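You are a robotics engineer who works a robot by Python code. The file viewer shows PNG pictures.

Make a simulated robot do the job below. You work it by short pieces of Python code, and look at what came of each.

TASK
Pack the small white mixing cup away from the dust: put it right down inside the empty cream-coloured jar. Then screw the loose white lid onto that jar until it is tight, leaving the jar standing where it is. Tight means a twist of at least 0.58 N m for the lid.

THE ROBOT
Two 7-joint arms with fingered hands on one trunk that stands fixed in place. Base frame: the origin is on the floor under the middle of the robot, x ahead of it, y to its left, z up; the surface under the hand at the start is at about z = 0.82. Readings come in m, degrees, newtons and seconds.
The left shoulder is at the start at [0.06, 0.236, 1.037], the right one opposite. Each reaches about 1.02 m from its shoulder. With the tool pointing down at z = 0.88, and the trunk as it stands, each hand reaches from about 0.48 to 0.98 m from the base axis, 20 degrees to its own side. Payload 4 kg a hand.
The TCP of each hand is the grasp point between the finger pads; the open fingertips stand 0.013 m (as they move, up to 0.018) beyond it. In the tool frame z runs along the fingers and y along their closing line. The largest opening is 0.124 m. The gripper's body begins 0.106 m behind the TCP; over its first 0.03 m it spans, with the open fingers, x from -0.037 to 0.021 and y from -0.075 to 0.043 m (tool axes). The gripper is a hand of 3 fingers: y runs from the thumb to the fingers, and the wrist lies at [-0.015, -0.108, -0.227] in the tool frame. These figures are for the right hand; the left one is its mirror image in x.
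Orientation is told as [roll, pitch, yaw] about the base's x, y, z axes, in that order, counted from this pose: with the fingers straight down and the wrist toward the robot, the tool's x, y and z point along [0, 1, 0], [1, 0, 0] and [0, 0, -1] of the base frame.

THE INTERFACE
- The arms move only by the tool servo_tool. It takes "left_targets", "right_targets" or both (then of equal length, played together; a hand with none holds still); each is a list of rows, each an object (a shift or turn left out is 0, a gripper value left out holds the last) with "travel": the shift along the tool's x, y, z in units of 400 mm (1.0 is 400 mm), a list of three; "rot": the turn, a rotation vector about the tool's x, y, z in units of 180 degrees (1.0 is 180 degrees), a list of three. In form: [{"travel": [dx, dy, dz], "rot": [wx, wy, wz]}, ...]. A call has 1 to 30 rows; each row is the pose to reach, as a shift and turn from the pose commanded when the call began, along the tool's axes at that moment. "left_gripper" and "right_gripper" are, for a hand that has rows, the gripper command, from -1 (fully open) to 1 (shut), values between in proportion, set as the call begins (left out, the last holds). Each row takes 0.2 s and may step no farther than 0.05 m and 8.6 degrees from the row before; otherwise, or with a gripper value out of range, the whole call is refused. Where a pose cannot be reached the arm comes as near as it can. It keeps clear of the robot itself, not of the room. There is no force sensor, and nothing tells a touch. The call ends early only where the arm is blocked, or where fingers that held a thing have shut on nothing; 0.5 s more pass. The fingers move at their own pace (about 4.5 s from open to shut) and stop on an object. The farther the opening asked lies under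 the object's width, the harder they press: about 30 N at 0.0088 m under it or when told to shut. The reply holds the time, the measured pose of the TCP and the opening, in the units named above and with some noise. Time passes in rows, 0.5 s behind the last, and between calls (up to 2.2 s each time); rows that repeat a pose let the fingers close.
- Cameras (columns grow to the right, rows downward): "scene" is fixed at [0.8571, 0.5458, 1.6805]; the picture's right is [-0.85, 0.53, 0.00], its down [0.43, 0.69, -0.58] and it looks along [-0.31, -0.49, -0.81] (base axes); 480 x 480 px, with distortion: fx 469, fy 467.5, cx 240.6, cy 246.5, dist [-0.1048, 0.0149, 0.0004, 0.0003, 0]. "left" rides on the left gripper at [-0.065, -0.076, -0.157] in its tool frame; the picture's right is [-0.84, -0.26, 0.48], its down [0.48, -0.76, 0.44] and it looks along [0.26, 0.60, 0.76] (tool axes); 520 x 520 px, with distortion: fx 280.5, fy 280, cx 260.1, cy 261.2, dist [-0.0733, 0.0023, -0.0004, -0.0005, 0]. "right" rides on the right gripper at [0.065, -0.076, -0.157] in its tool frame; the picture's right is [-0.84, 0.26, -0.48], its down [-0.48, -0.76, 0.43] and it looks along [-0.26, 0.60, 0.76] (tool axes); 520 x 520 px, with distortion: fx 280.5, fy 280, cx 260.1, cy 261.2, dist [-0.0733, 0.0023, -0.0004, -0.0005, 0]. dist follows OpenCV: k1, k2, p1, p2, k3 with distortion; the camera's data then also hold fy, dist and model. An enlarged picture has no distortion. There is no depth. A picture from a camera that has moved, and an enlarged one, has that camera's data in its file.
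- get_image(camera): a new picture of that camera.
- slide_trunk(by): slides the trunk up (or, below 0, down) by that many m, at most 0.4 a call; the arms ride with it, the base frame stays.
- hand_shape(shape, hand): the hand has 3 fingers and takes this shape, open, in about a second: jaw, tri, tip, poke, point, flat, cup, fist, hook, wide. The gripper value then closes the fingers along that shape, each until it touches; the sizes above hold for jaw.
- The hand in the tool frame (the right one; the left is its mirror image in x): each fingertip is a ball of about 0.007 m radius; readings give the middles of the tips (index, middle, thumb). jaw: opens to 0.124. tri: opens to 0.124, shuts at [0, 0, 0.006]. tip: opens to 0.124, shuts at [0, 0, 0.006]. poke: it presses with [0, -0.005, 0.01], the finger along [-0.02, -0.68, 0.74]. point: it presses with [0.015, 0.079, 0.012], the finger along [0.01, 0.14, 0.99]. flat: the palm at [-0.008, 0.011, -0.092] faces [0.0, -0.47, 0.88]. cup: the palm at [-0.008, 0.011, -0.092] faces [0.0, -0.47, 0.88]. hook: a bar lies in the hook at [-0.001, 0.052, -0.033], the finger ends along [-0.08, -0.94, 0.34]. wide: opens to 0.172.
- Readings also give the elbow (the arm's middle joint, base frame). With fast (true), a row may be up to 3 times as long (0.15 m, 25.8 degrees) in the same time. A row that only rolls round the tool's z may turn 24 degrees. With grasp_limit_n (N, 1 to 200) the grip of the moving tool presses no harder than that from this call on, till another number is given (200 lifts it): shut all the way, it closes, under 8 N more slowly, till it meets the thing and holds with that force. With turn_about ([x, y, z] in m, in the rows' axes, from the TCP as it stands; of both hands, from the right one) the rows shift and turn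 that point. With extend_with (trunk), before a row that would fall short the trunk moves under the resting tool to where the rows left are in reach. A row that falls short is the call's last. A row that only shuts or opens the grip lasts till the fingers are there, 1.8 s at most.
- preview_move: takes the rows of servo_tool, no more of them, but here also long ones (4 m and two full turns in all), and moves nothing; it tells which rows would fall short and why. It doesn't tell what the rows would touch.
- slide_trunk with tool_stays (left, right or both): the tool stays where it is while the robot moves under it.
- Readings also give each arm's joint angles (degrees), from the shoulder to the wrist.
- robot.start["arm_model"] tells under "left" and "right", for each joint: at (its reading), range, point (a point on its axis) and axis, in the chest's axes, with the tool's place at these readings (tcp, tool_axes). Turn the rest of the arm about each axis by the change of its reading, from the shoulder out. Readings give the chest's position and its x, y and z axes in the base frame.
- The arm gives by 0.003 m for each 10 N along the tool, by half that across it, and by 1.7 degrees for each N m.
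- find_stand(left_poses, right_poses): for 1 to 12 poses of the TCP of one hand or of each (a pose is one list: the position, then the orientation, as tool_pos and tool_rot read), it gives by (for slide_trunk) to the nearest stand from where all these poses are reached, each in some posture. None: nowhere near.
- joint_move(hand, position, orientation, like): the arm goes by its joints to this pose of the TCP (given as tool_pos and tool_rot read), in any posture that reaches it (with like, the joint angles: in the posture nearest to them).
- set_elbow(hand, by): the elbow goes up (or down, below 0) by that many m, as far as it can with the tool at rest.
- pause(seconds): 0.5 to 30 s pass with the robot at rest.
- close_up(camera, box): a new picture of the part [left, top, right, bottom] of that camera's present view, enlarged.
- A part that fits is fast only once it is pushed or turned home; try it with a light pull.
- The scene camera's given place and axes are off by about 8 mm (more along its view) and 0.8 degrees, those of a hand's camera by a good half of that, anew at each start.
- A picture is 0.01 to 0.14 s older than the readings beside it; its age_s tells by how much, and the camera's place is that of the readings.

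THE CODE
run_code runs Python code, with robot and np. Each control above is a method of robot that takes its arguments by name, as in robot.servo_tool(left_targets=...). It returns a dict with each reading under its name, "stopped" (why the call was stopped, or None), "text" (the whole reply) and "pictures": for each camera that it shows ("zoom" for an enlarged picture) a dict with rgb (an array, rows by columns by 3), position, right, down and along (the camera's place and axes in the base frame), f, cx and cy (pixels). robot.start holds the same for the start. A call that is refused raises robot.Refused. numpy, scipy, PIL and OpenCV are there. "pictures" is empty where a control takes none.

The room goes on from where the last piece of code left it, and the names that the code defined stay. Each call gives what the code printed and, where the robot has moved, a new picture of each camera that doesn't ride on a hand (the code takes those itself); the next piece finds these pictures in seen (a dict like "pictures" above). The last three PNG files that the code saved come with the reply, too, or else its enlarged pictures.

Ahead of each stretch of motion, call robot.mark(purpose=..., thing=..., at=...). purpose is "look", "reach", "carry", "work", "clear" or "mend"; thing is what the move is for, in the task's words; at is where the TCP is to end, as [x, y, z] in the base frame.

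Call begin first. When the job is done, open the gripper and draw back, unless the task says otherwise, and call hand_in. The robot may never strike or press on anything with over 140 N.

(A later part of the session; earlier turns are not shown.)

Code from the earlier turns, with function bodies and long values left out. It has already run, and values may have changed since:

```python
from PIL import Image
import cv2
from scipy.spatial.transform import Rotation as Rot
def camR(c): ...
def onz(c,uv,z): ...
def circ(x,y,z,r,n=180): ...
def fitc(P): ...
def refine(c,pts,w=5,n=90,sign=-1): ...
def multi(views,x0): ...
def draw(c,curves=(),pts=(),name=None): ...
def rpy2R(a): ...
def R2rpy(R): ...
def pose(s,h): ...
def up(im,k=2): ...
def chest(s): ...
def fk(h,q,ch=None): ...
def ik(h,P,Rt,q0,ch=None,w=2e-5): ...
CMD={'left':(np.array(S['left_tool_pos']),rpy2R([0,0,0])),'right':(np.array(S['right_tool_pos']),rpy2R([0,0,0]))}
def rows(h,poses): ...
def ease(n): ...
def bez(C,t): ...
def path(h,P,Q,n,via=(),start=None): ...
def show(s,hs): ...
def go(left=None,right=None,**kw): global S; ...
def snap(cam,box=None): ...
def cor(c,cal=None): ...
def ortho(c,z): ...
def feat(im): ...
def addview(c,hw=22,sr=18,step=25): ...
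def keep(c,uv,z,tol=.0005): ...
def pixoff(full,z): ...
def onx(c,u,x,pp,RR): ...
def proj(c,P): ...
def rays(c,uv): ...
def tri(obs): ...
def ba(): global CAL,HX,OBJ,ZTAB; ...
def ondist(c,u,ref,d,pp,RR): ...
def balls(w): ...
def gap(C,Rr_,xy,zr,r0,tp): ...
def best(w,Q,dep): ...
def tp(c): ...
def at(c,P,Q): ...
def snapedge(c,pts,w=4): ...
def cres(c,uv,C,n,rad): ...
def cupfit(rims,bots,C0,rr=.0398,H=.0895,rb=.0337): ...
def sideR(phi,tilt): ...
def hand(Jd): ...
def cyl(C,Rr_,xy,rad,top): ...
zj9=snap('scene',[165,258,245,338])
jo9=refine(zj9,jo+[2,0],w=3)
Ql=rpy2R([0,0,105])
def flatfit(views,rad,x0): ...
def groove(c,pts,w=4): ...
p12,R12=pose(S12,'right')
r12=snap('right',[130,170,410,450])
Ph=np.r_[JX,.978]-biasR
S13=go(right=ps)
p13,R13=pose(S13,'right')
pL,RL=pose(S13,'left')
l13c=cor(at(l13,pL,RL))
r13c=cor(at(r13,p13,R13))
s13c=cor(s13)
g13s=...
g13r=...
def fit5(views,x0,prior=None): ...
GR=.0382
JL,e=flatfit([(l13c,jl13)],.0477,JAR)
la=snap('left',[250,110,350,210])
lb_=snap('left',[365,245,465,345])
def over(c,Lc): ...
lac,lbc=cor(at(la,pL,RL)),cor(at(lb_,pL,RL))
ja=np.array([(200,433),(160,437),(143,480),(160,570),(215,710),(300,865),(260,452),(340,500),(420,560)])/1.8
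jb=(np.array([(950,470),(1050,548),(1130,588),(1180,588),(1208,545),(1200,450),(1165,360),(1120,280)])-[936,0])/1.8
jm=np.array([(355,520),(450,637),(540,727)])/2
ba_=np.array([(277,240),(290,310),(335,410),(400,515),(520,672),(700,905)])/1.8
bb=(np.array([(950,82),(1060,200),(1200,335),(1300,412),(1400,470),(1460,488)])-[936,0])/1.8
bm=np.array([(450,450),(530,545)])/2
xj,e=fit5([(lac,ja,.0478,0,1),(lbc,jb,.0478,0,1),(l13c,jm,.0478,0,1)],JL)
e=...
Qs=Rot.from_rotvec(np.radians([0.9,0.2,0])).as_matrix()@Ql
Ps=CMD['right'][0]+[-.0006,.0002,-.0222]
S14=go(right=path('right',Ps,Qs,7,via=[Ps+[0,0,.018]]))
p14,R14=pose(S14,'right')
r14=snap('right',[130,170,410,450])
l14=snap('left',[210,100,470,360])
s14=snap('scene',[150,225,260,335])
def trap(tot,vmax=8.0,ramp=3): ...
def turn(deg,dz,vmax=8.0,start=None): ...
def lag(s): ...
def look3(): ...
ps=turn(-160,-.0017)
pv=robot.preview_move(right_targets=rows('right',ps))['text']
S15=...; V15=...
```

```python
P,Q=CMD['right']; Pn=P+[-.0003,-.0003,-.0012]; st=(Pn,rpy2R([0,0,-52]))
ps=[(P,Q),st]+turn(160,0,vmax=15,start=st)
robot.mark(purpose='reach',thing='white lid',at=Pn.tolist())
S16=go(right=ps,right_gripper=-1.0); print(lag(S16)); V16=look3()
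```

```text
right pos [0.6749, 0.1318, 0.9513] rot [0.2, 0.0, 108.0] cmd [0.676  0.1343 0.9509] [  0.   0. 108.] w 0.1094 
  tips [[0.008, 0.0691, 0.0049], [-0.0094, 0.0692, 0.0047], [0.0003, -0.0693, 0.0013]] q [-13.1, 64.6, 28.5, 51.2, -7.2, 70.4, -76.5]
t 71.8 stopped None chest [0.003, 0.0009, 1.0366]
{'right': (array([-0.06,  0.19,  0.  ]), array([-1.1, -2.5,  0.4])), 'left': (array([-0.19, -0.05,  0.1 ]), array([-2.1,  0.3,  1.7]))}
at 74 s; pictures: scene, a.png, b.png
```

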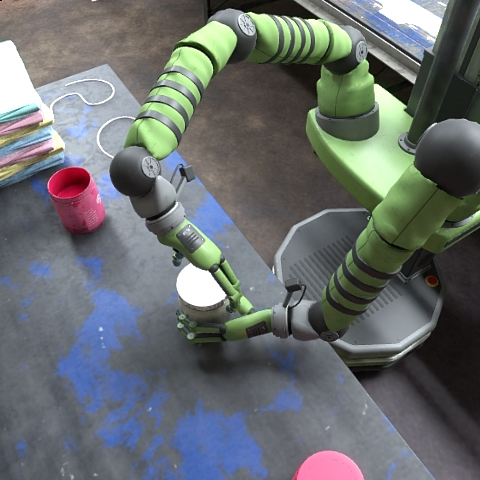

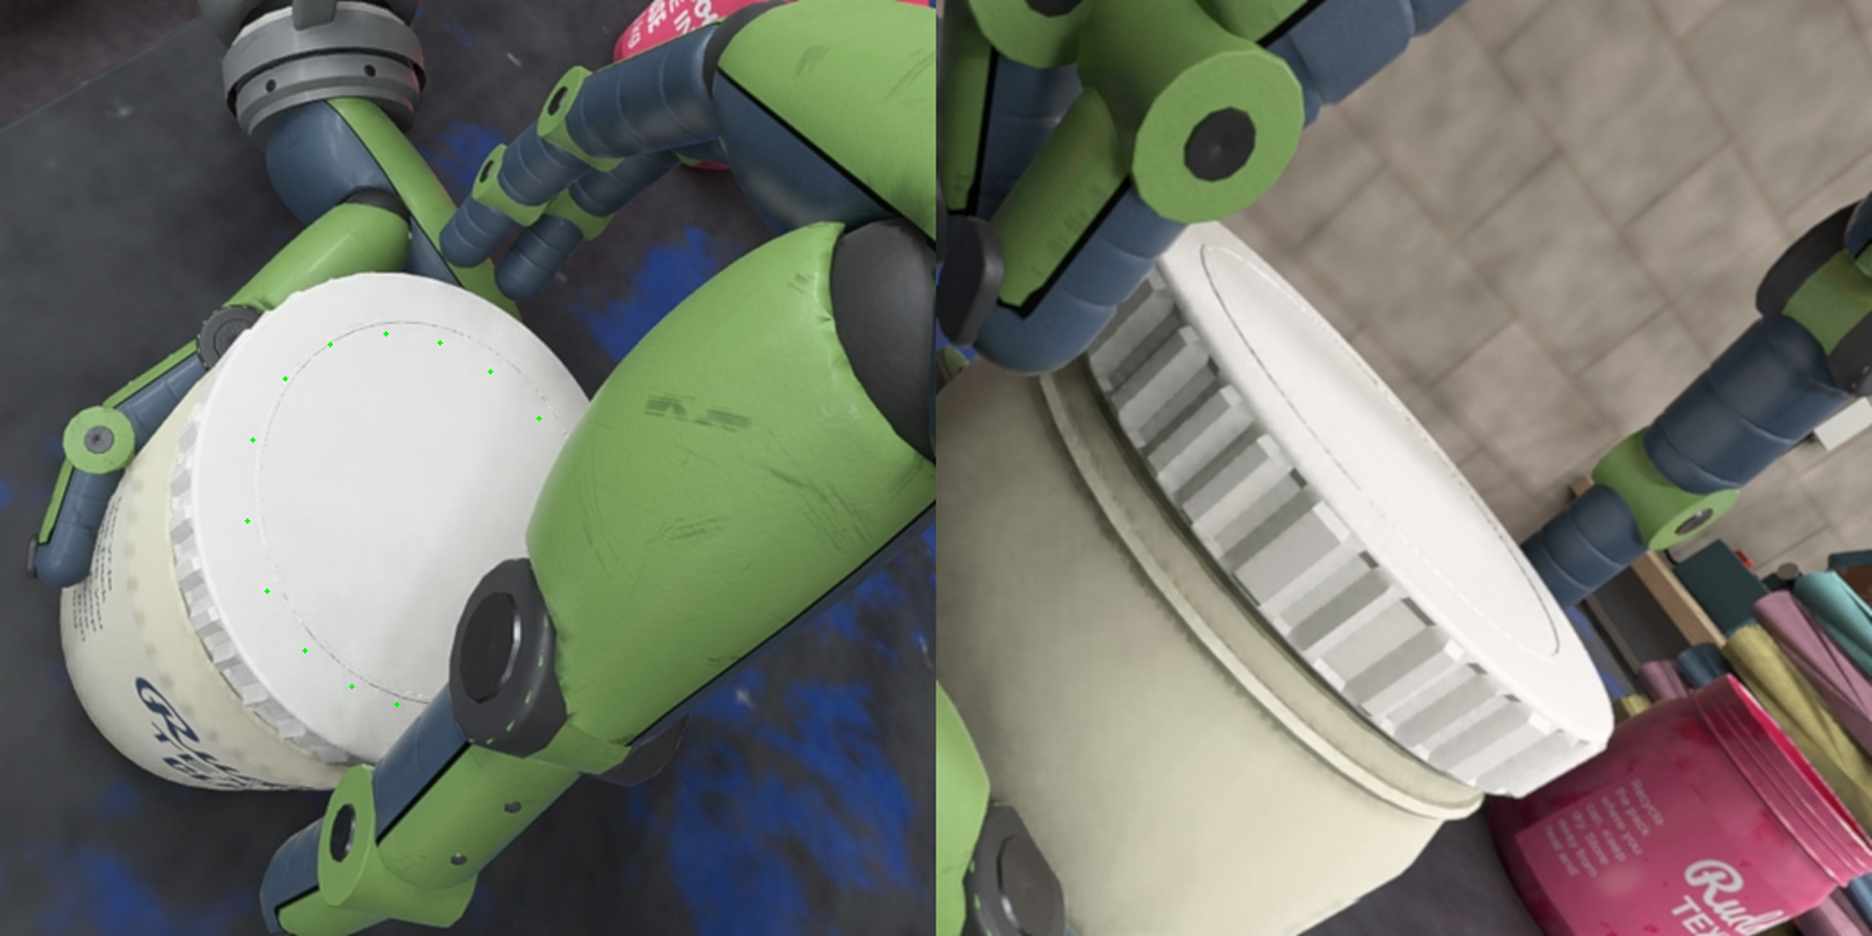

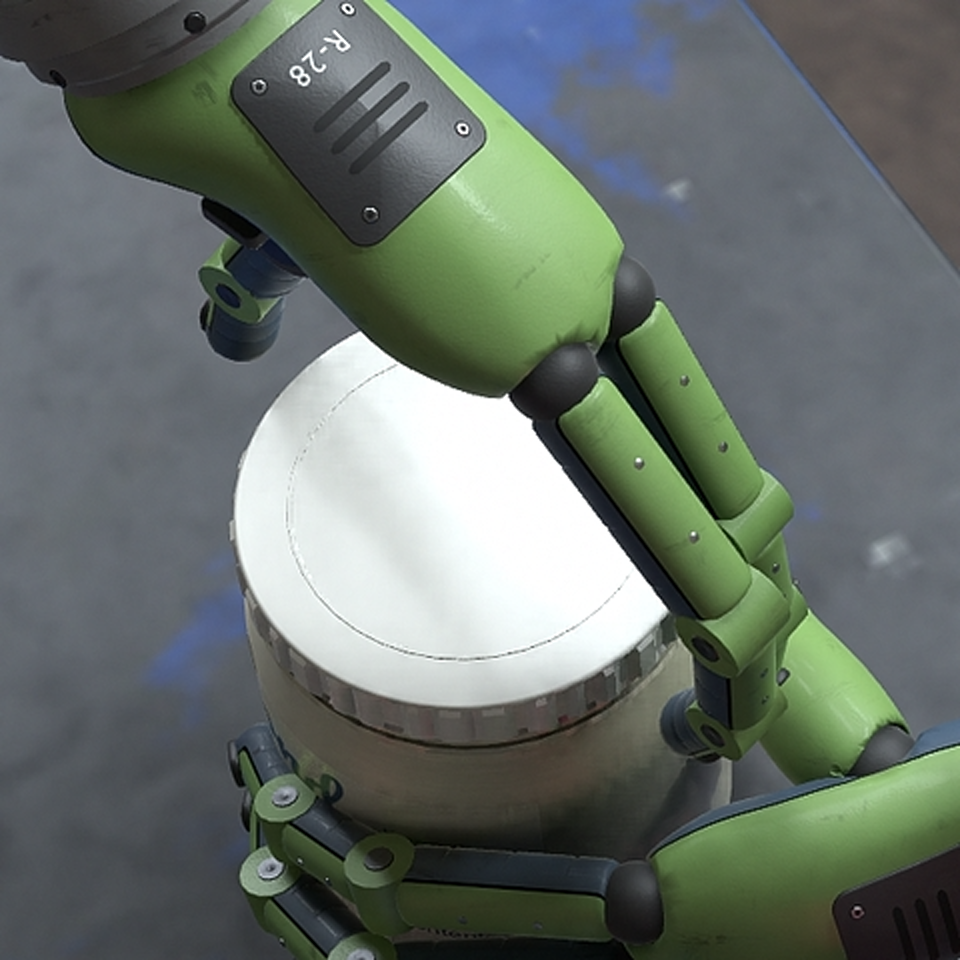

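```python
p16,R16=pose(S16,'right'); a,b,c=V16
gr=groove(a,np.array([(410,322),(460,333),(510,363),(555,415),(350,333),(300,368),(266,425),(257,500),(275,575),(315,635),(360,673),(415,697)])/1.8,3.5)
gs=groove(c,np.array([(385,371),(335,405),(300,455),(287,515),(305,578),(355,630),(410,654),(480,658),(550,642),(610,600)])/2,3)
ac=cor(at(a,p16,R16))
for v in ([(ac,gr)],[(ac,gr),(cor(c),gs)]):
    x,e=flatfit(v,GR,p16); print(x,e,x-p16,(x-p16)@R16)
x,e=flatfit([(r13c,g13r)],GR,p13); print('held before',(x-p13)@R13)
print(S16['text'])
```

```text
[0.6758 0.1327 0.9555] 0.34 [0.0009 0.0009 0.0042] [-0.0011  0.0006 -0.0042]
[0.6763 0.1332 0.9545] 0.38 [0.0014 0.0014 0.0032] [-0.0017  0.0009 -0.0032]
held before [-0.0003  0.0004  0.0021]
clock: 71.8
left_tool_pos: [0.6724, 0.1149, 0.869]
left_tool_rot: [-74.2, 0.0, 15.1]
left_gripper_width: 0.0985
left_shape: wide
left_fingertips: [[-0.0082, 0.0552, 0.0053], [0.0088, 0.0573, 0.0052], [0.0001, -0.0471, 0.0038]]
left_joint angles: [-2.6, 46.9, -18.4, 117.1, -49.9, -63.5, 86.8]
left_elbow: [0.3772, 0.321, 1.2675]
right_tool_pos: [0.6749, 0.1318, 0.9513]
right_tool_rot: [0.2, 0.0, 108.0]
right_gripper_width: 0.1094
right_shape: jaw
right_fingertips: [[0.008, 0.0691, 0.0049], [-0.0094, 0.0692, 0.0047], [0.0003, -0.0693, 0.0013]]
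right_joint angles: [-13.1, 64.6, 28.5, 51.2, -7.2, 70.4, -76.5]
right_elbow: [0.4192, -0.1865, 1.2052]
right joints allow a turn about the tool's z of: [190.0, -20.0]
trunk travel left (down, up): [-0.4, 0.19]
chest position: [0.003, 0.0009, 1.0366]
chest axes: [[1.0, -0.0002, -0.0028], [0.0002, 1.0, -0.0007], [0.0028, 0.0007, 1.0]]
at 74 s; pictures: none, as the robot has not moved
```

```python
P,Q=CMD['right']; st=(P+[.0008,.0006,.0015],Q)
S17=go(right=[st,st],right_gripper=1.0,grasp_limit_n=20); print(lag(S17)); V17=look3()
```

```text
right pos [0.676, 0.1328, 0.954] rot [0.5, 0.0, 107.9] cmd [0.6768 0.1349 0.9524] [  0.   0. 108.] w 0.1015 
  tips [[0.0069, 0.0582, 0.0049], [-0.009, 0.0574, 0.0053], [0.0008, -0.0575, 0.0039]] q [-13.4, 64.8, 28.4, 50.4, -7.2, 70.9, -76.2]
t 76.8 stopped None chest [0.003, 0.001, 1.0366]
{'right': (array([-0.15,  0.48, -0.1 ]), array([-0.8, -2.1,  1.6])), 'left': (array([-0.29, -0.08,  0.1 ]), array([-1.3,  1.3,  1.9]))}
at 77 s; pictures: scene, a.png, b.png
```

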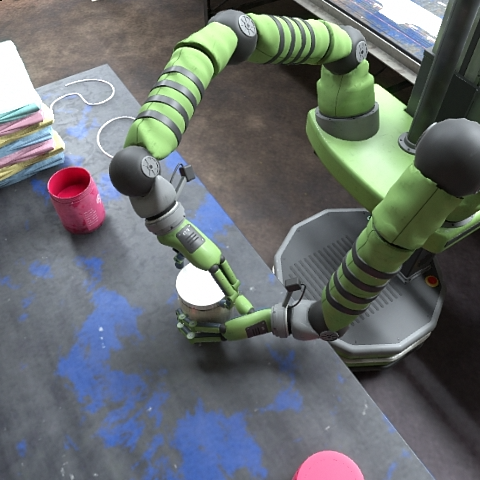

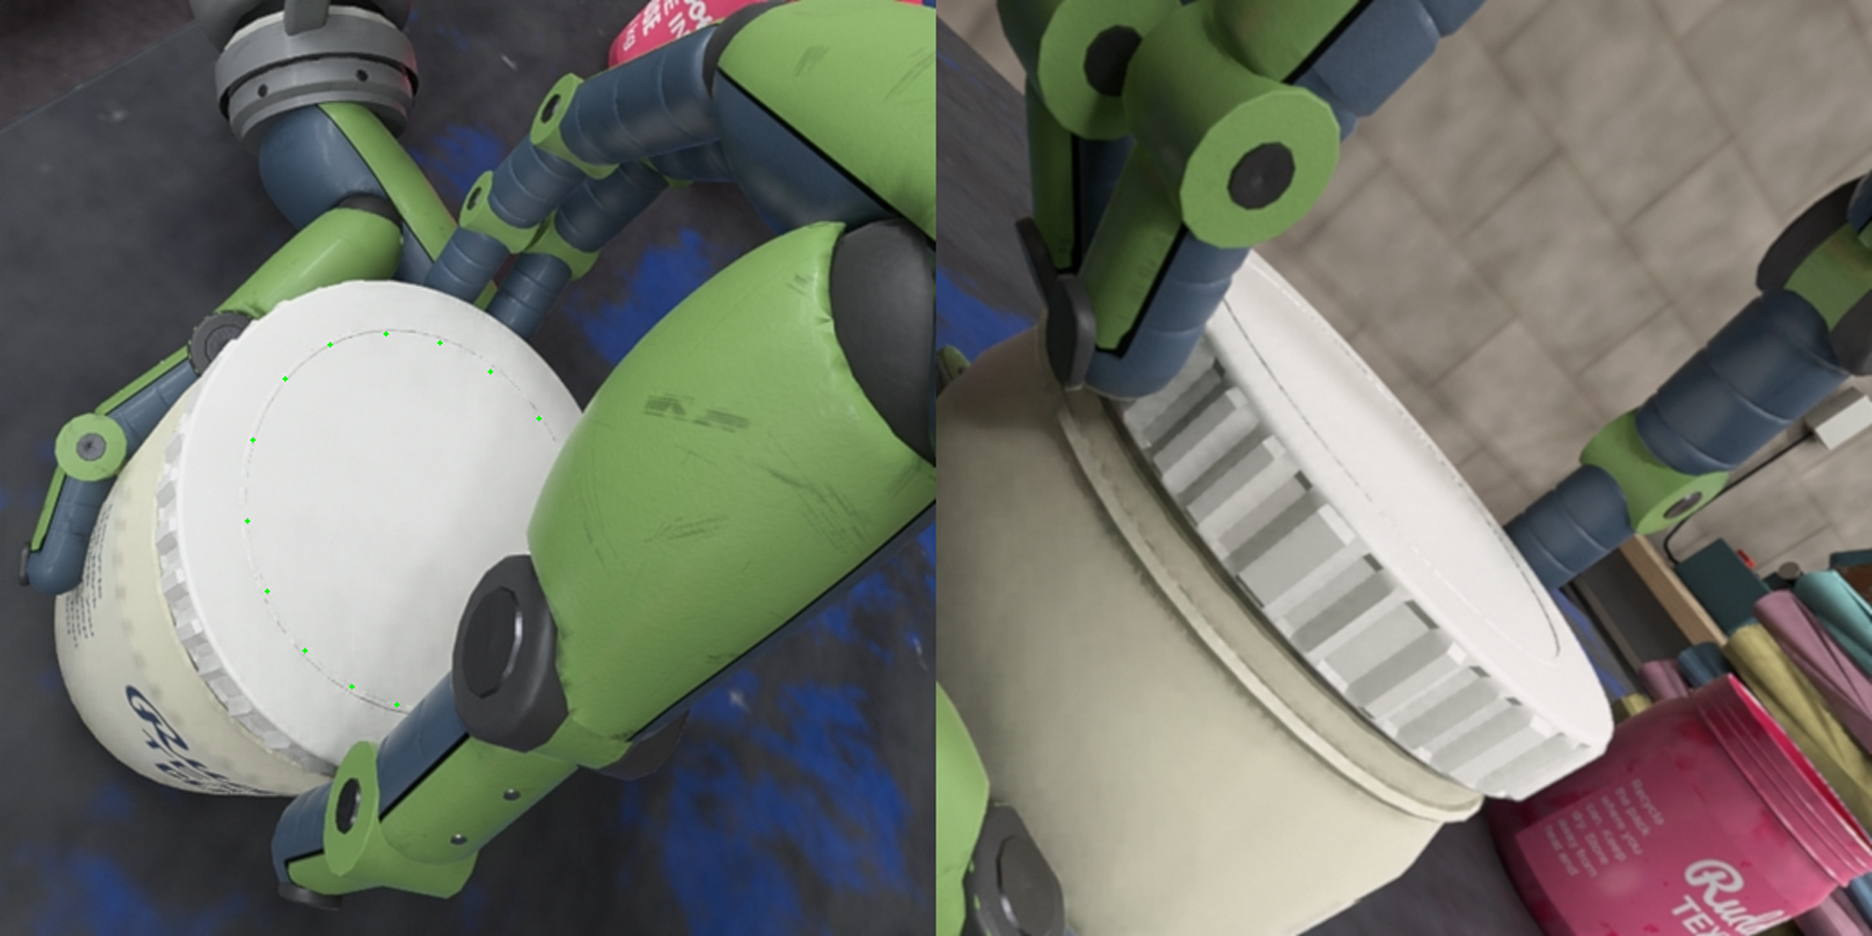

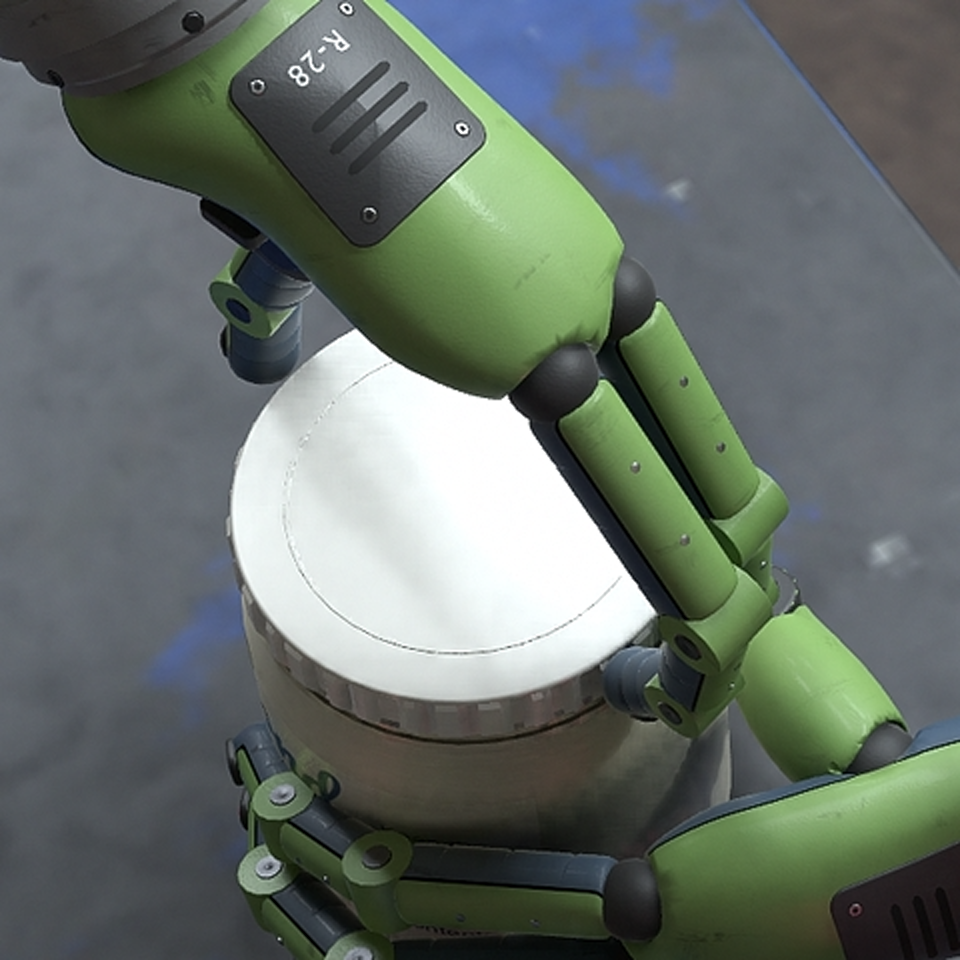

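```python
V17b=look3(); t_=snap('right',[180,360,290,470]); Image.fromarray(up(t_['rgb'],1.5)).save('c.png')
```

```text
at 77 s; pictures: a.png, b.png, c.png
```

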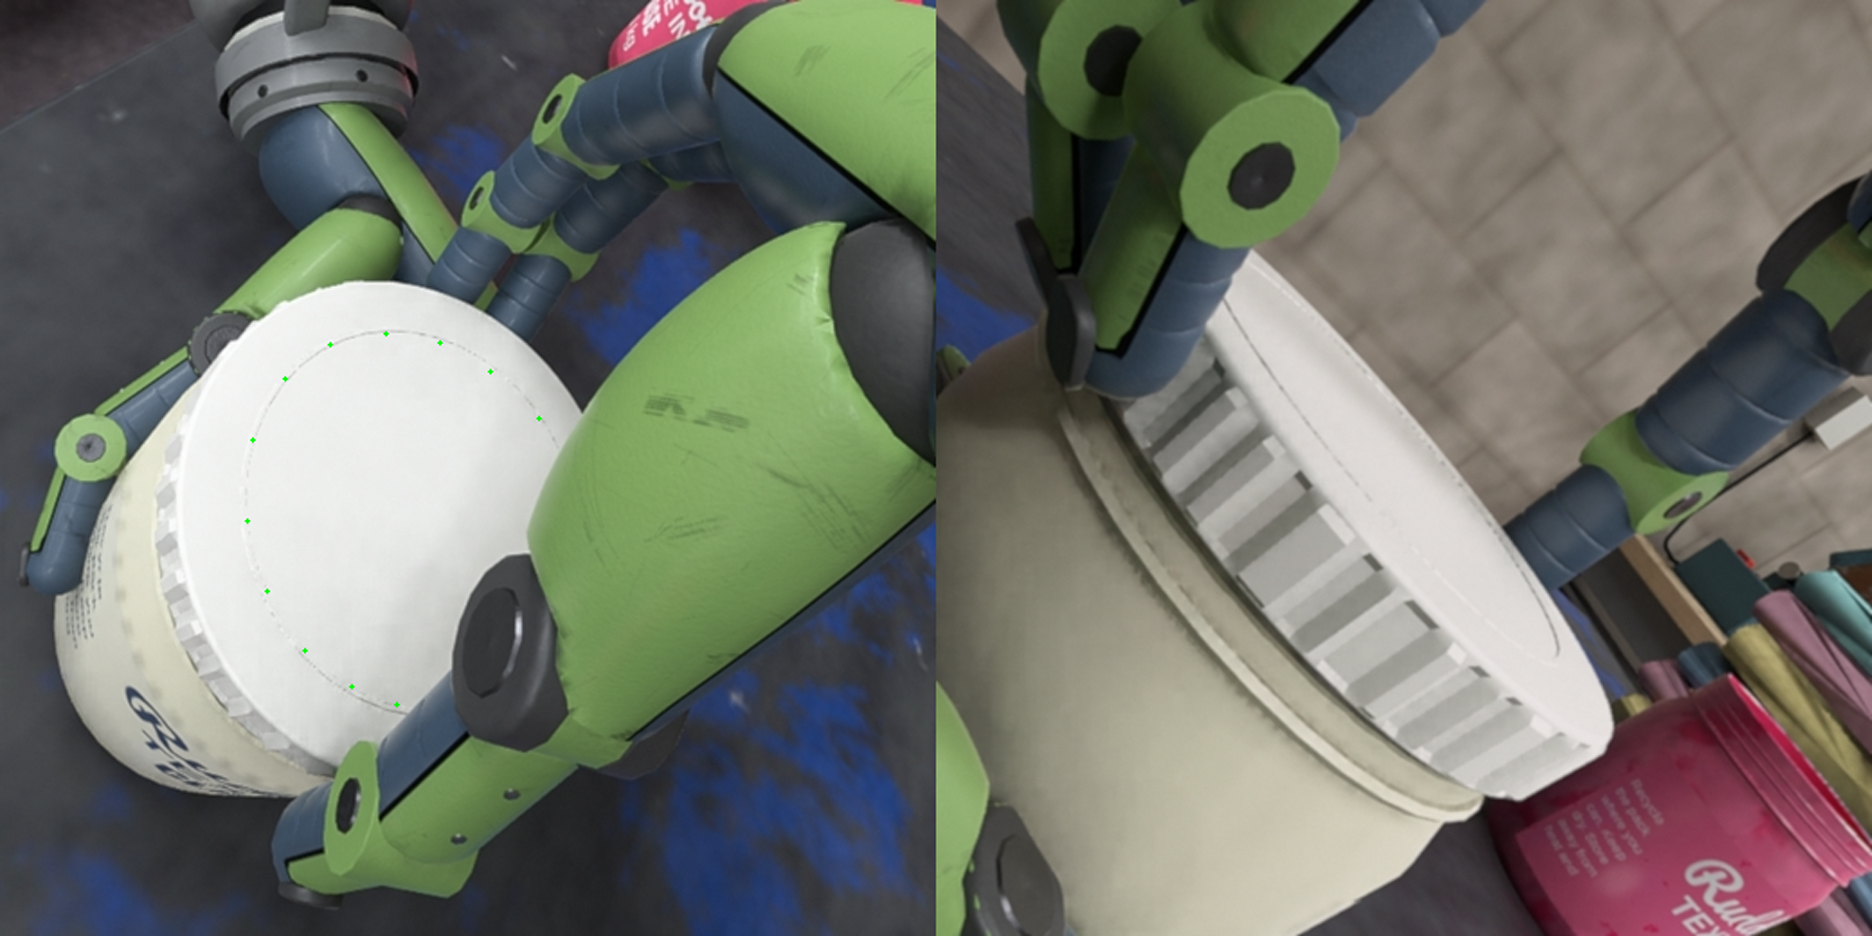

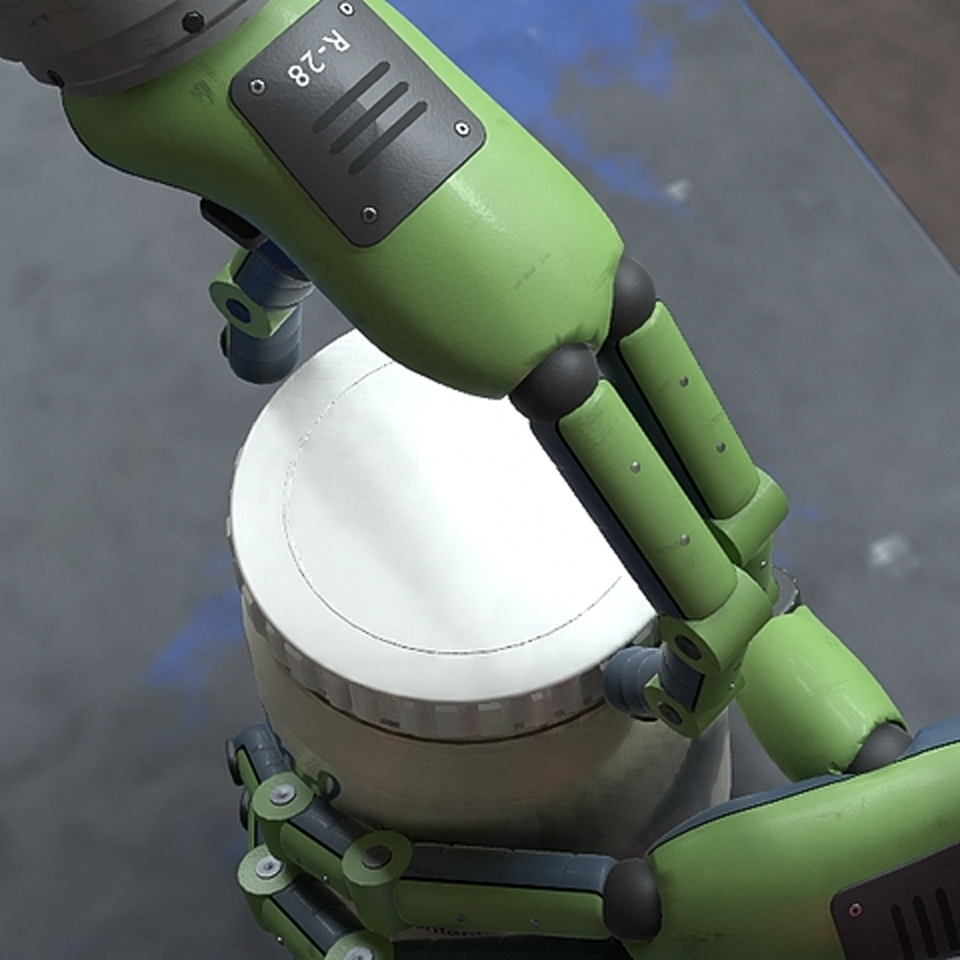

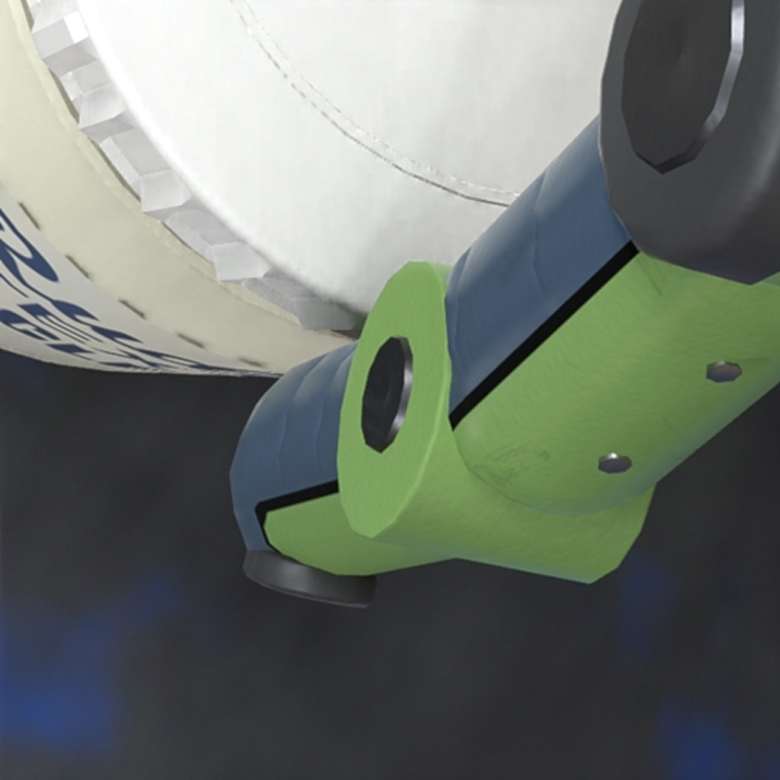

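```python
p17,R17=pose(S17,'right'); pL,RL=pose(S17,'left'); a,b,c=V17b; aa=at(a,p17,R17); bb_=at(b,pL,RL)
gr=groove(a,np.array([(392,331),(445,340),(495,369),(540,417),(330,344),(285,378),(252,440),(247,520),(264,591),(303,652),(350,692),(395,711)])/1.8,2.5)
x,e=flatfit([(cor(aa),gr)],GR,p17); lc=(x-p17)@R17; print('lid top in tool',lc,e)
for nm,cc,pp_,RR,uh,ut in [('open',V16[0],p16,R16,(343,835),(308,893)),('first grip',r12,p12,R12,(353,775),(328,800)),('now',a,p17,R17,(349,803),(318,845))]:
    cc=at(cc,pp_,RR); print(nm,'hub',onx(cc,np.array(uh)/1.8,.011,pp_,RR),'tip',onx(cc,np.array(ut)/1.8,0,pp_,RR))
X,e=tri([(aa,np.array((318,845))/1.8),(c,np.array((264,349))/2)]); print((X-p17)@R17,e)
X,e=tri([(at(r14,p14,R14),np.array((330,812))/1.8),(s14,np.array((298,345))/2)]); print('first',(X-p14)@R14,e)
```

```text
lid top in tool [ 0.0002 -0.002  -0.0027] 0.3
open hub [ 0.011  -0.0627 -0.0295] tip [ 0.     -0.0684  0.0027]
first grip hub [ 0.011  -0.0554 -0.0272] tip [ 0.     -0.055   0.0058]
now hub [ 0.011  -0.0589 -0.0286] tip [ 0.     -0.0617  0.0044]
[ 0.0001 -0.0619  0.004 ] 0.00015735441754117295
first [ 0.0006 -0.0565  0.0029] 0.0005345636494019958
at 77 s; pictures: none, as the robot has not moved
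```

```python
robot.mark(purpose='work',thing='white lid',at=(CMD['right'][0]+[0,0,-.0015]).tolist())
S18=go(right=turn(-95,-.0009)); print(lag(S18)); V18=look3()
```

```text
right pos [0.6755, 0.1331, 0.9555] rot [0.1, 1.2, 13.9] cmd [0.6768 0.1349 0.9515] [ 0.  0. 13.] w 0.0899 
  tips [[0.0094, 0.0524, 0.0046], [-0.0091, 0.0524, 0.0047], [-0.001, -0.055, 0.0028]] q [-54.9, 52.2, -32.4, 82.7, -6.6, 26.8, 24.1]
t 80.7 stopped None chest [0.0019, 0.0004, 1.0358]
{'right': (array([-0.18,  1.19,  0.9 ]), array([-1.3, -1.8,  4. ])), 'left': (array([-0.16, -0.56, -0.6 ]), array([-1.2,  0.8,  2.4]))}
at 81 s; pictures: scene, a.png, b.png
```

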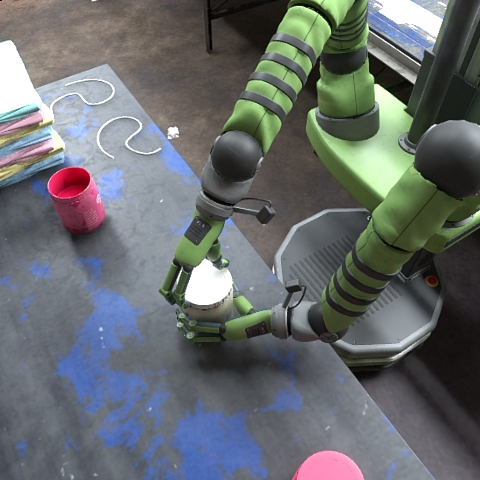

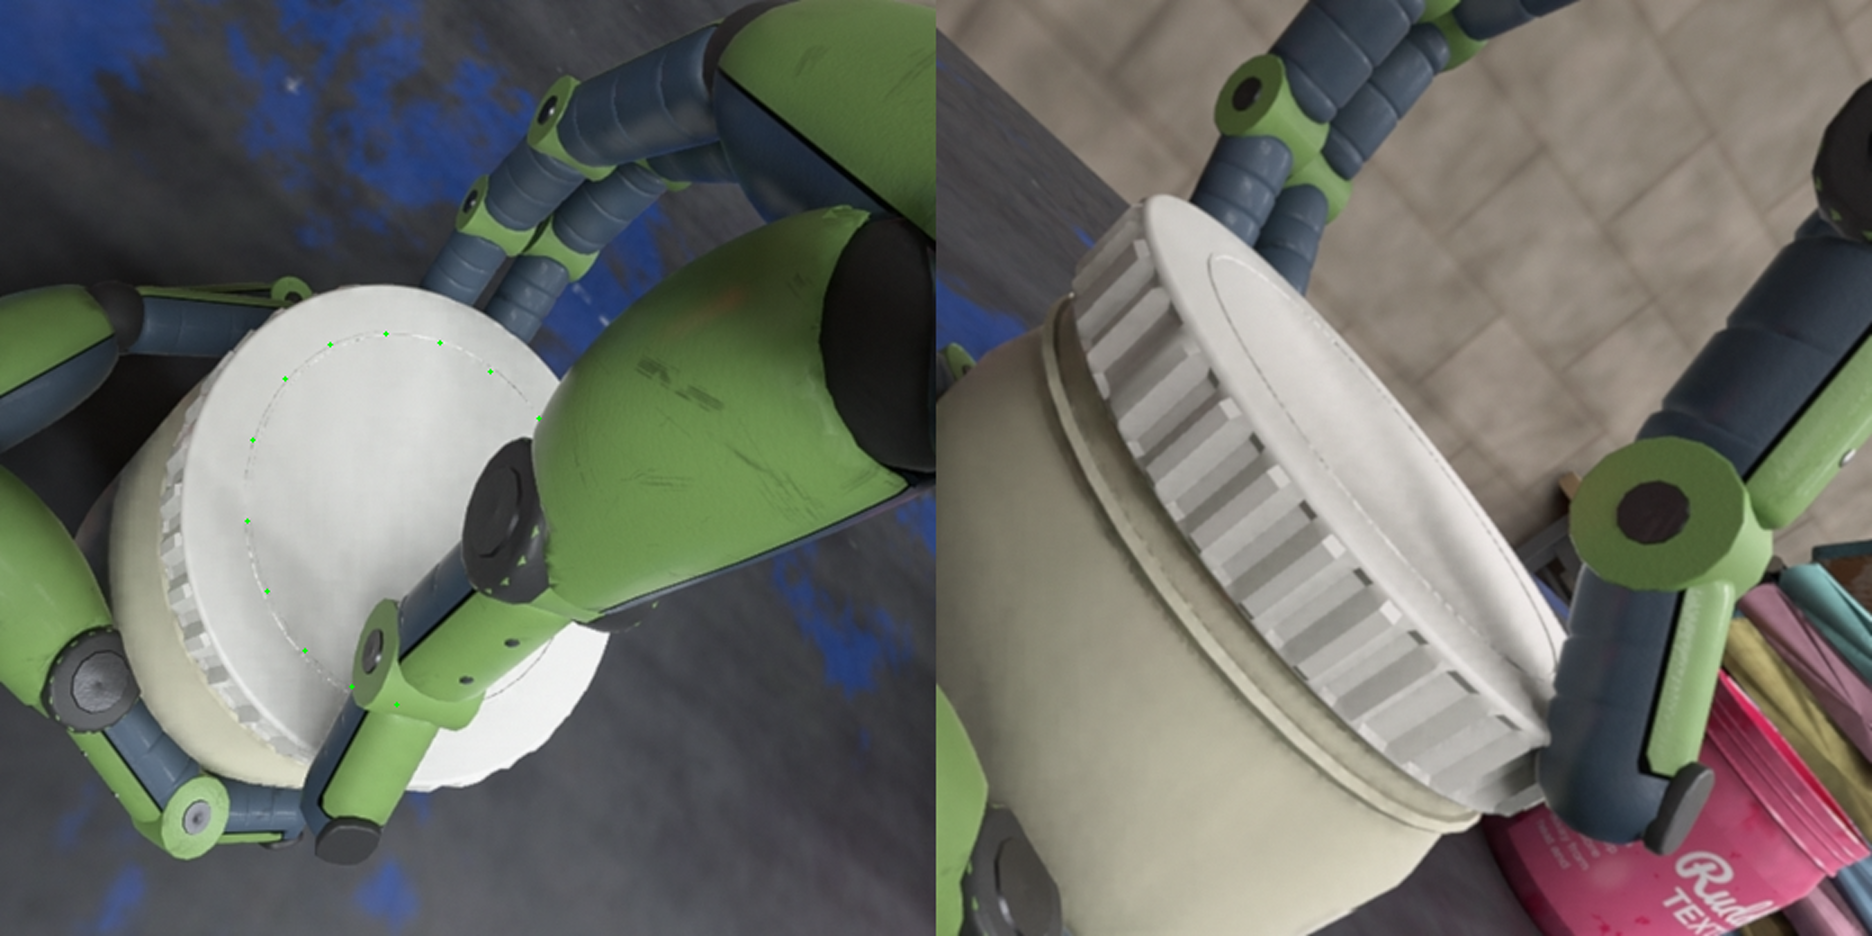

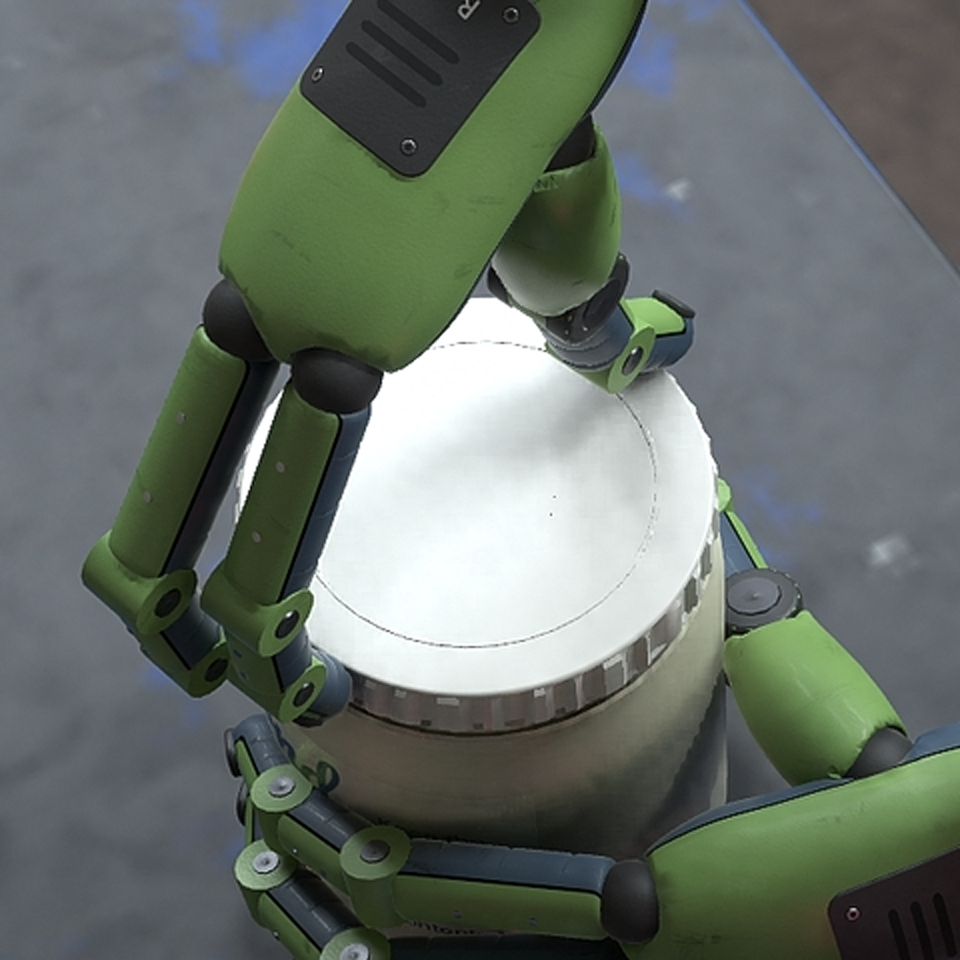

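```python
p18,R18=pose(S18,'right')
def unwrap(c,C,a0,half=62,rad=.0507,z0=.002,z1=-.018,W=1240,H=130):
    A,Z=np.meshgrid(np.radians(np.linspace(a0-half,a0+half,W)),np.linspace(z0,z1,H)); P=np.c_[C[0]+rad*np.cos(A).ravel(),C[1]+rad*np.sin(A).ravel(),C[2]+Z.ravel()]
    uv=proj(c,P).astype(np.float32); im=cv2.remap(c['rgb'],uv[:,0].reshape(H,W),uv[:,1].reshape(H,W),cv2.INTER_CUBIC).astype(float)
    lo,hi=np.percentile(im[20:100],[1,99.5]); return np.clip((im-lo)/(hi-lo)*255,0,255).astype(np.uint8)
out=[]
for c,s_,g_ in [(r14,S14,g13r),(V15[0],S15,g13r+[-2,3]),(V17b[0],S17,gr),(V18[0],S18,g13r)]:
    P,Q=pose(s_,'right'); cc=cor(at(c,P,Q)); x,e=flatfit([(cc,groove(c,g_[:10],4))],GR,P); print(x,e,(x-P)@Q); out.append(unwrap(cc,x,s_['right_tool_rot'][2]+139))
for c,s_,dz in [(l14,S14,.0065),(V15[1],S15,.005),(V17b[1],S17,.005),(V18[1],S18,.0045)]:
    out.append(unwrap(cor(at(c,*pose(S13,'left'))),xj[:3]+[0,0,dz],140))
Image.fromarray(np.vstack(out)).save('a.png')
Image.fromarray(up(np.hstack([V17b[1]['rgb'],V18[1]['rgb']]),1.8)).save('b.png')
```

```text
[0.6753 0.1323 0.9583] 0.85 [ 0.0003 -0.0009 -0.0008]
[0.6752 0.1347 0.9567] 0.89 [ 0.0003 -0.0012  0.0014]
[0.6765 0.1295 0.959 ] 0.65 [ 0.0006 -0.0033 -0.005 ]
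[0.6775 0.1321 0.9492] 1.48 [-0.0014  0.0018  0.0062]
at 81 s; pictures: a.png, b.png
```

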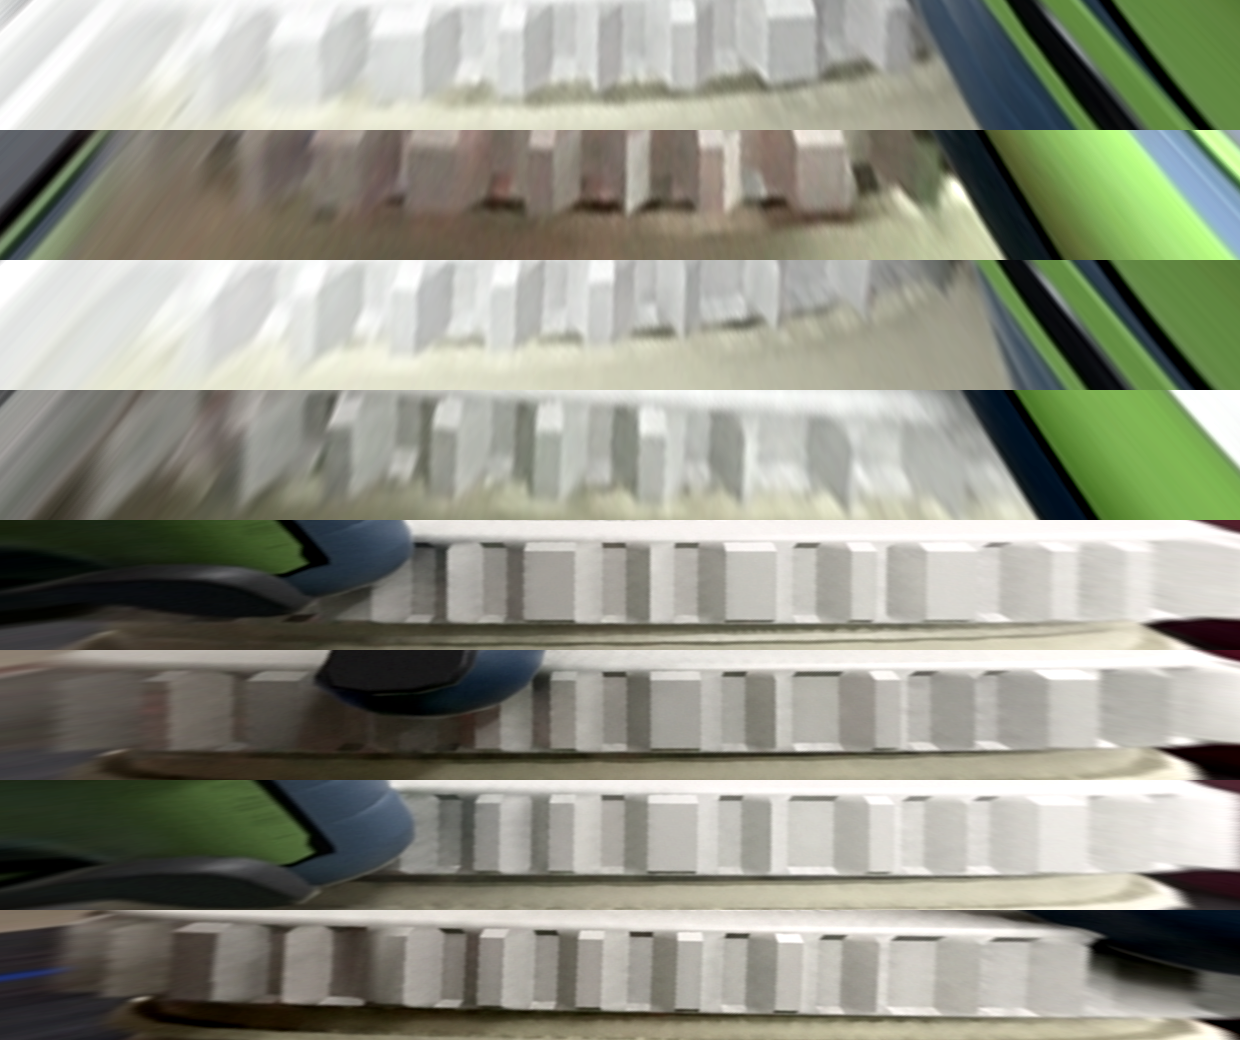

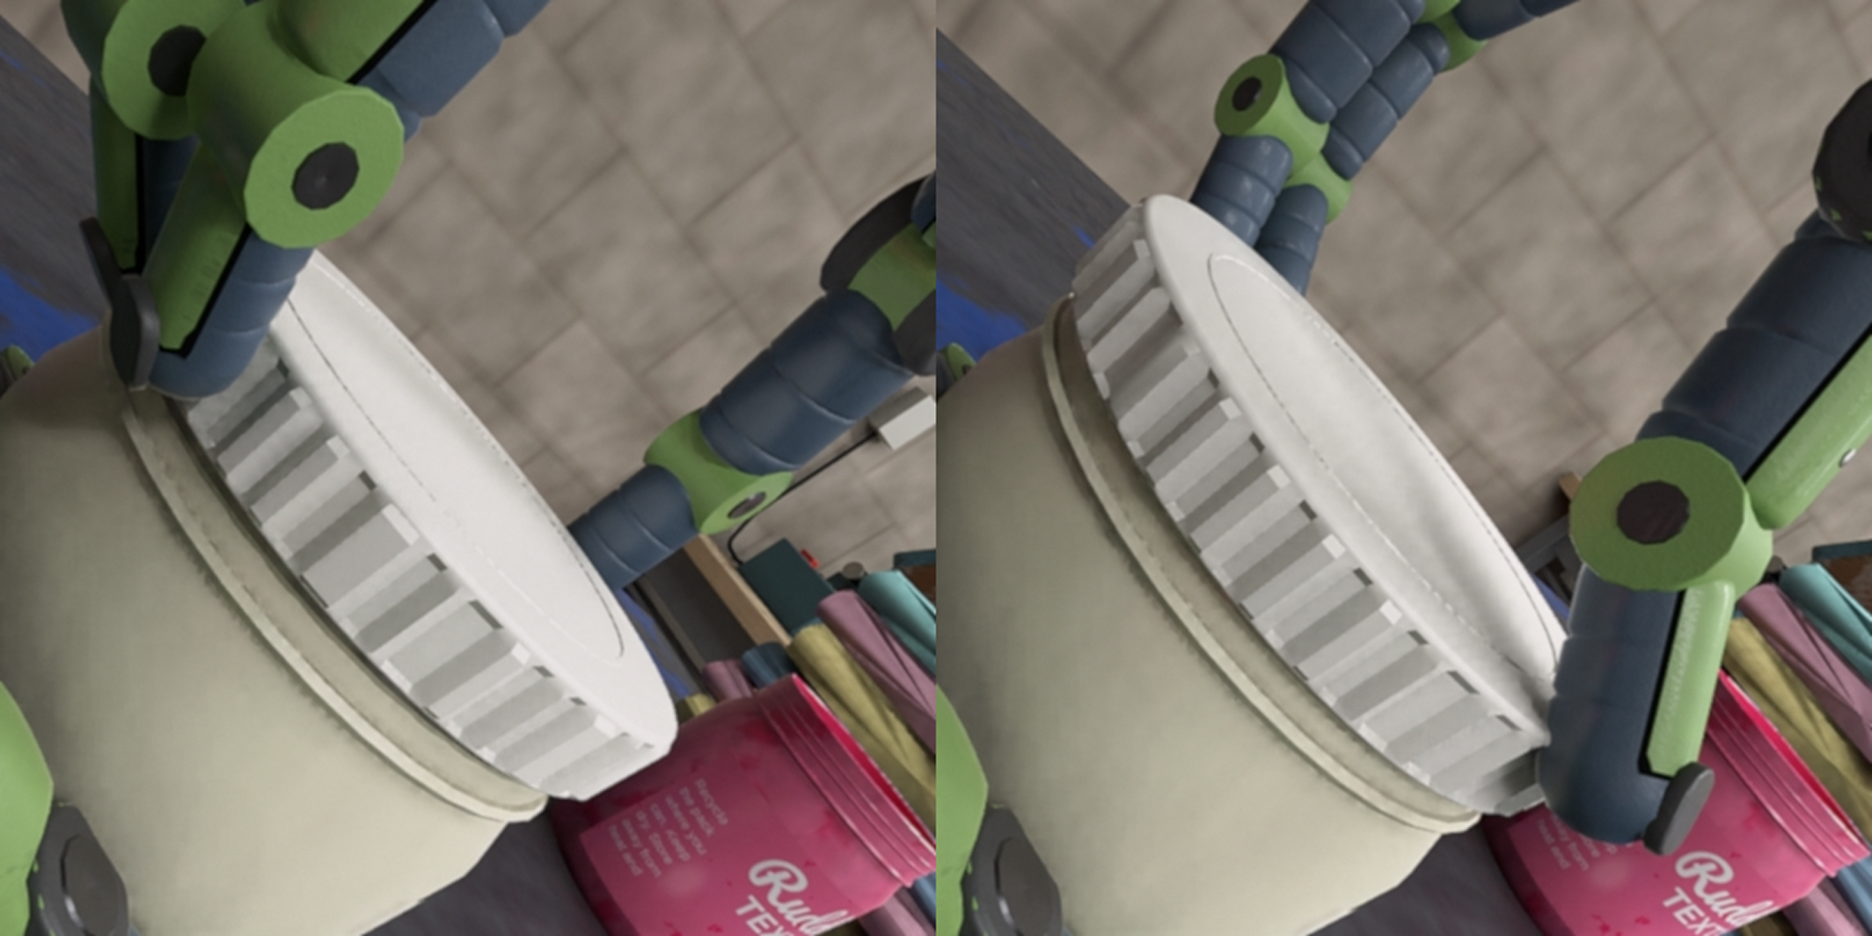

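```python
LOG=[(S18,V18)]
for k in range(4):
    s_=go(right=turn(-16,-.0001,vmax=6)); g_=lag(s_); print(g_); LOG.append((s_,look3()))
    if s_['stopped'] or g_['right'][0][2]>1.25 or g_['left'][0][2]<-1.0: break
Image.fromarray(np.vstack([unwrap(cor(at(v[1],*pose(S13,'left'))),xj[:3]+[0,0,.004],140) for s_,v in LOG])).save('c.png')
```

```text
right pos [0.6743, 0.1336, 0.9567] rot [0.1, 1.7, -1.4] cmd [0.6768 0.1349 0.9514] [ 0.  0. -3.] w 0.0902 
  tips [[0.0087, 0.054, 0.0053], [-0.0095, 0.054, 0.0054], [-0.0022, -0.0532, 0.0019]] q [-62.0, 57.7, -42.5, 80.1, -4.1, 33.1, 39.4]
t 82.0 stopped None chest [0.0019, 0.0007, 1.0358]
{'right': (array([0.17, 1.69, 1.6 ]), array([-2.5, -1.3,  5.3])), 'left': (array([-0.41, -0.83, -1.6 ]), array([-0.9,  1. ,  2.2]))}
at 82 s; pictures: scene, a.png, b.png, c.png
```

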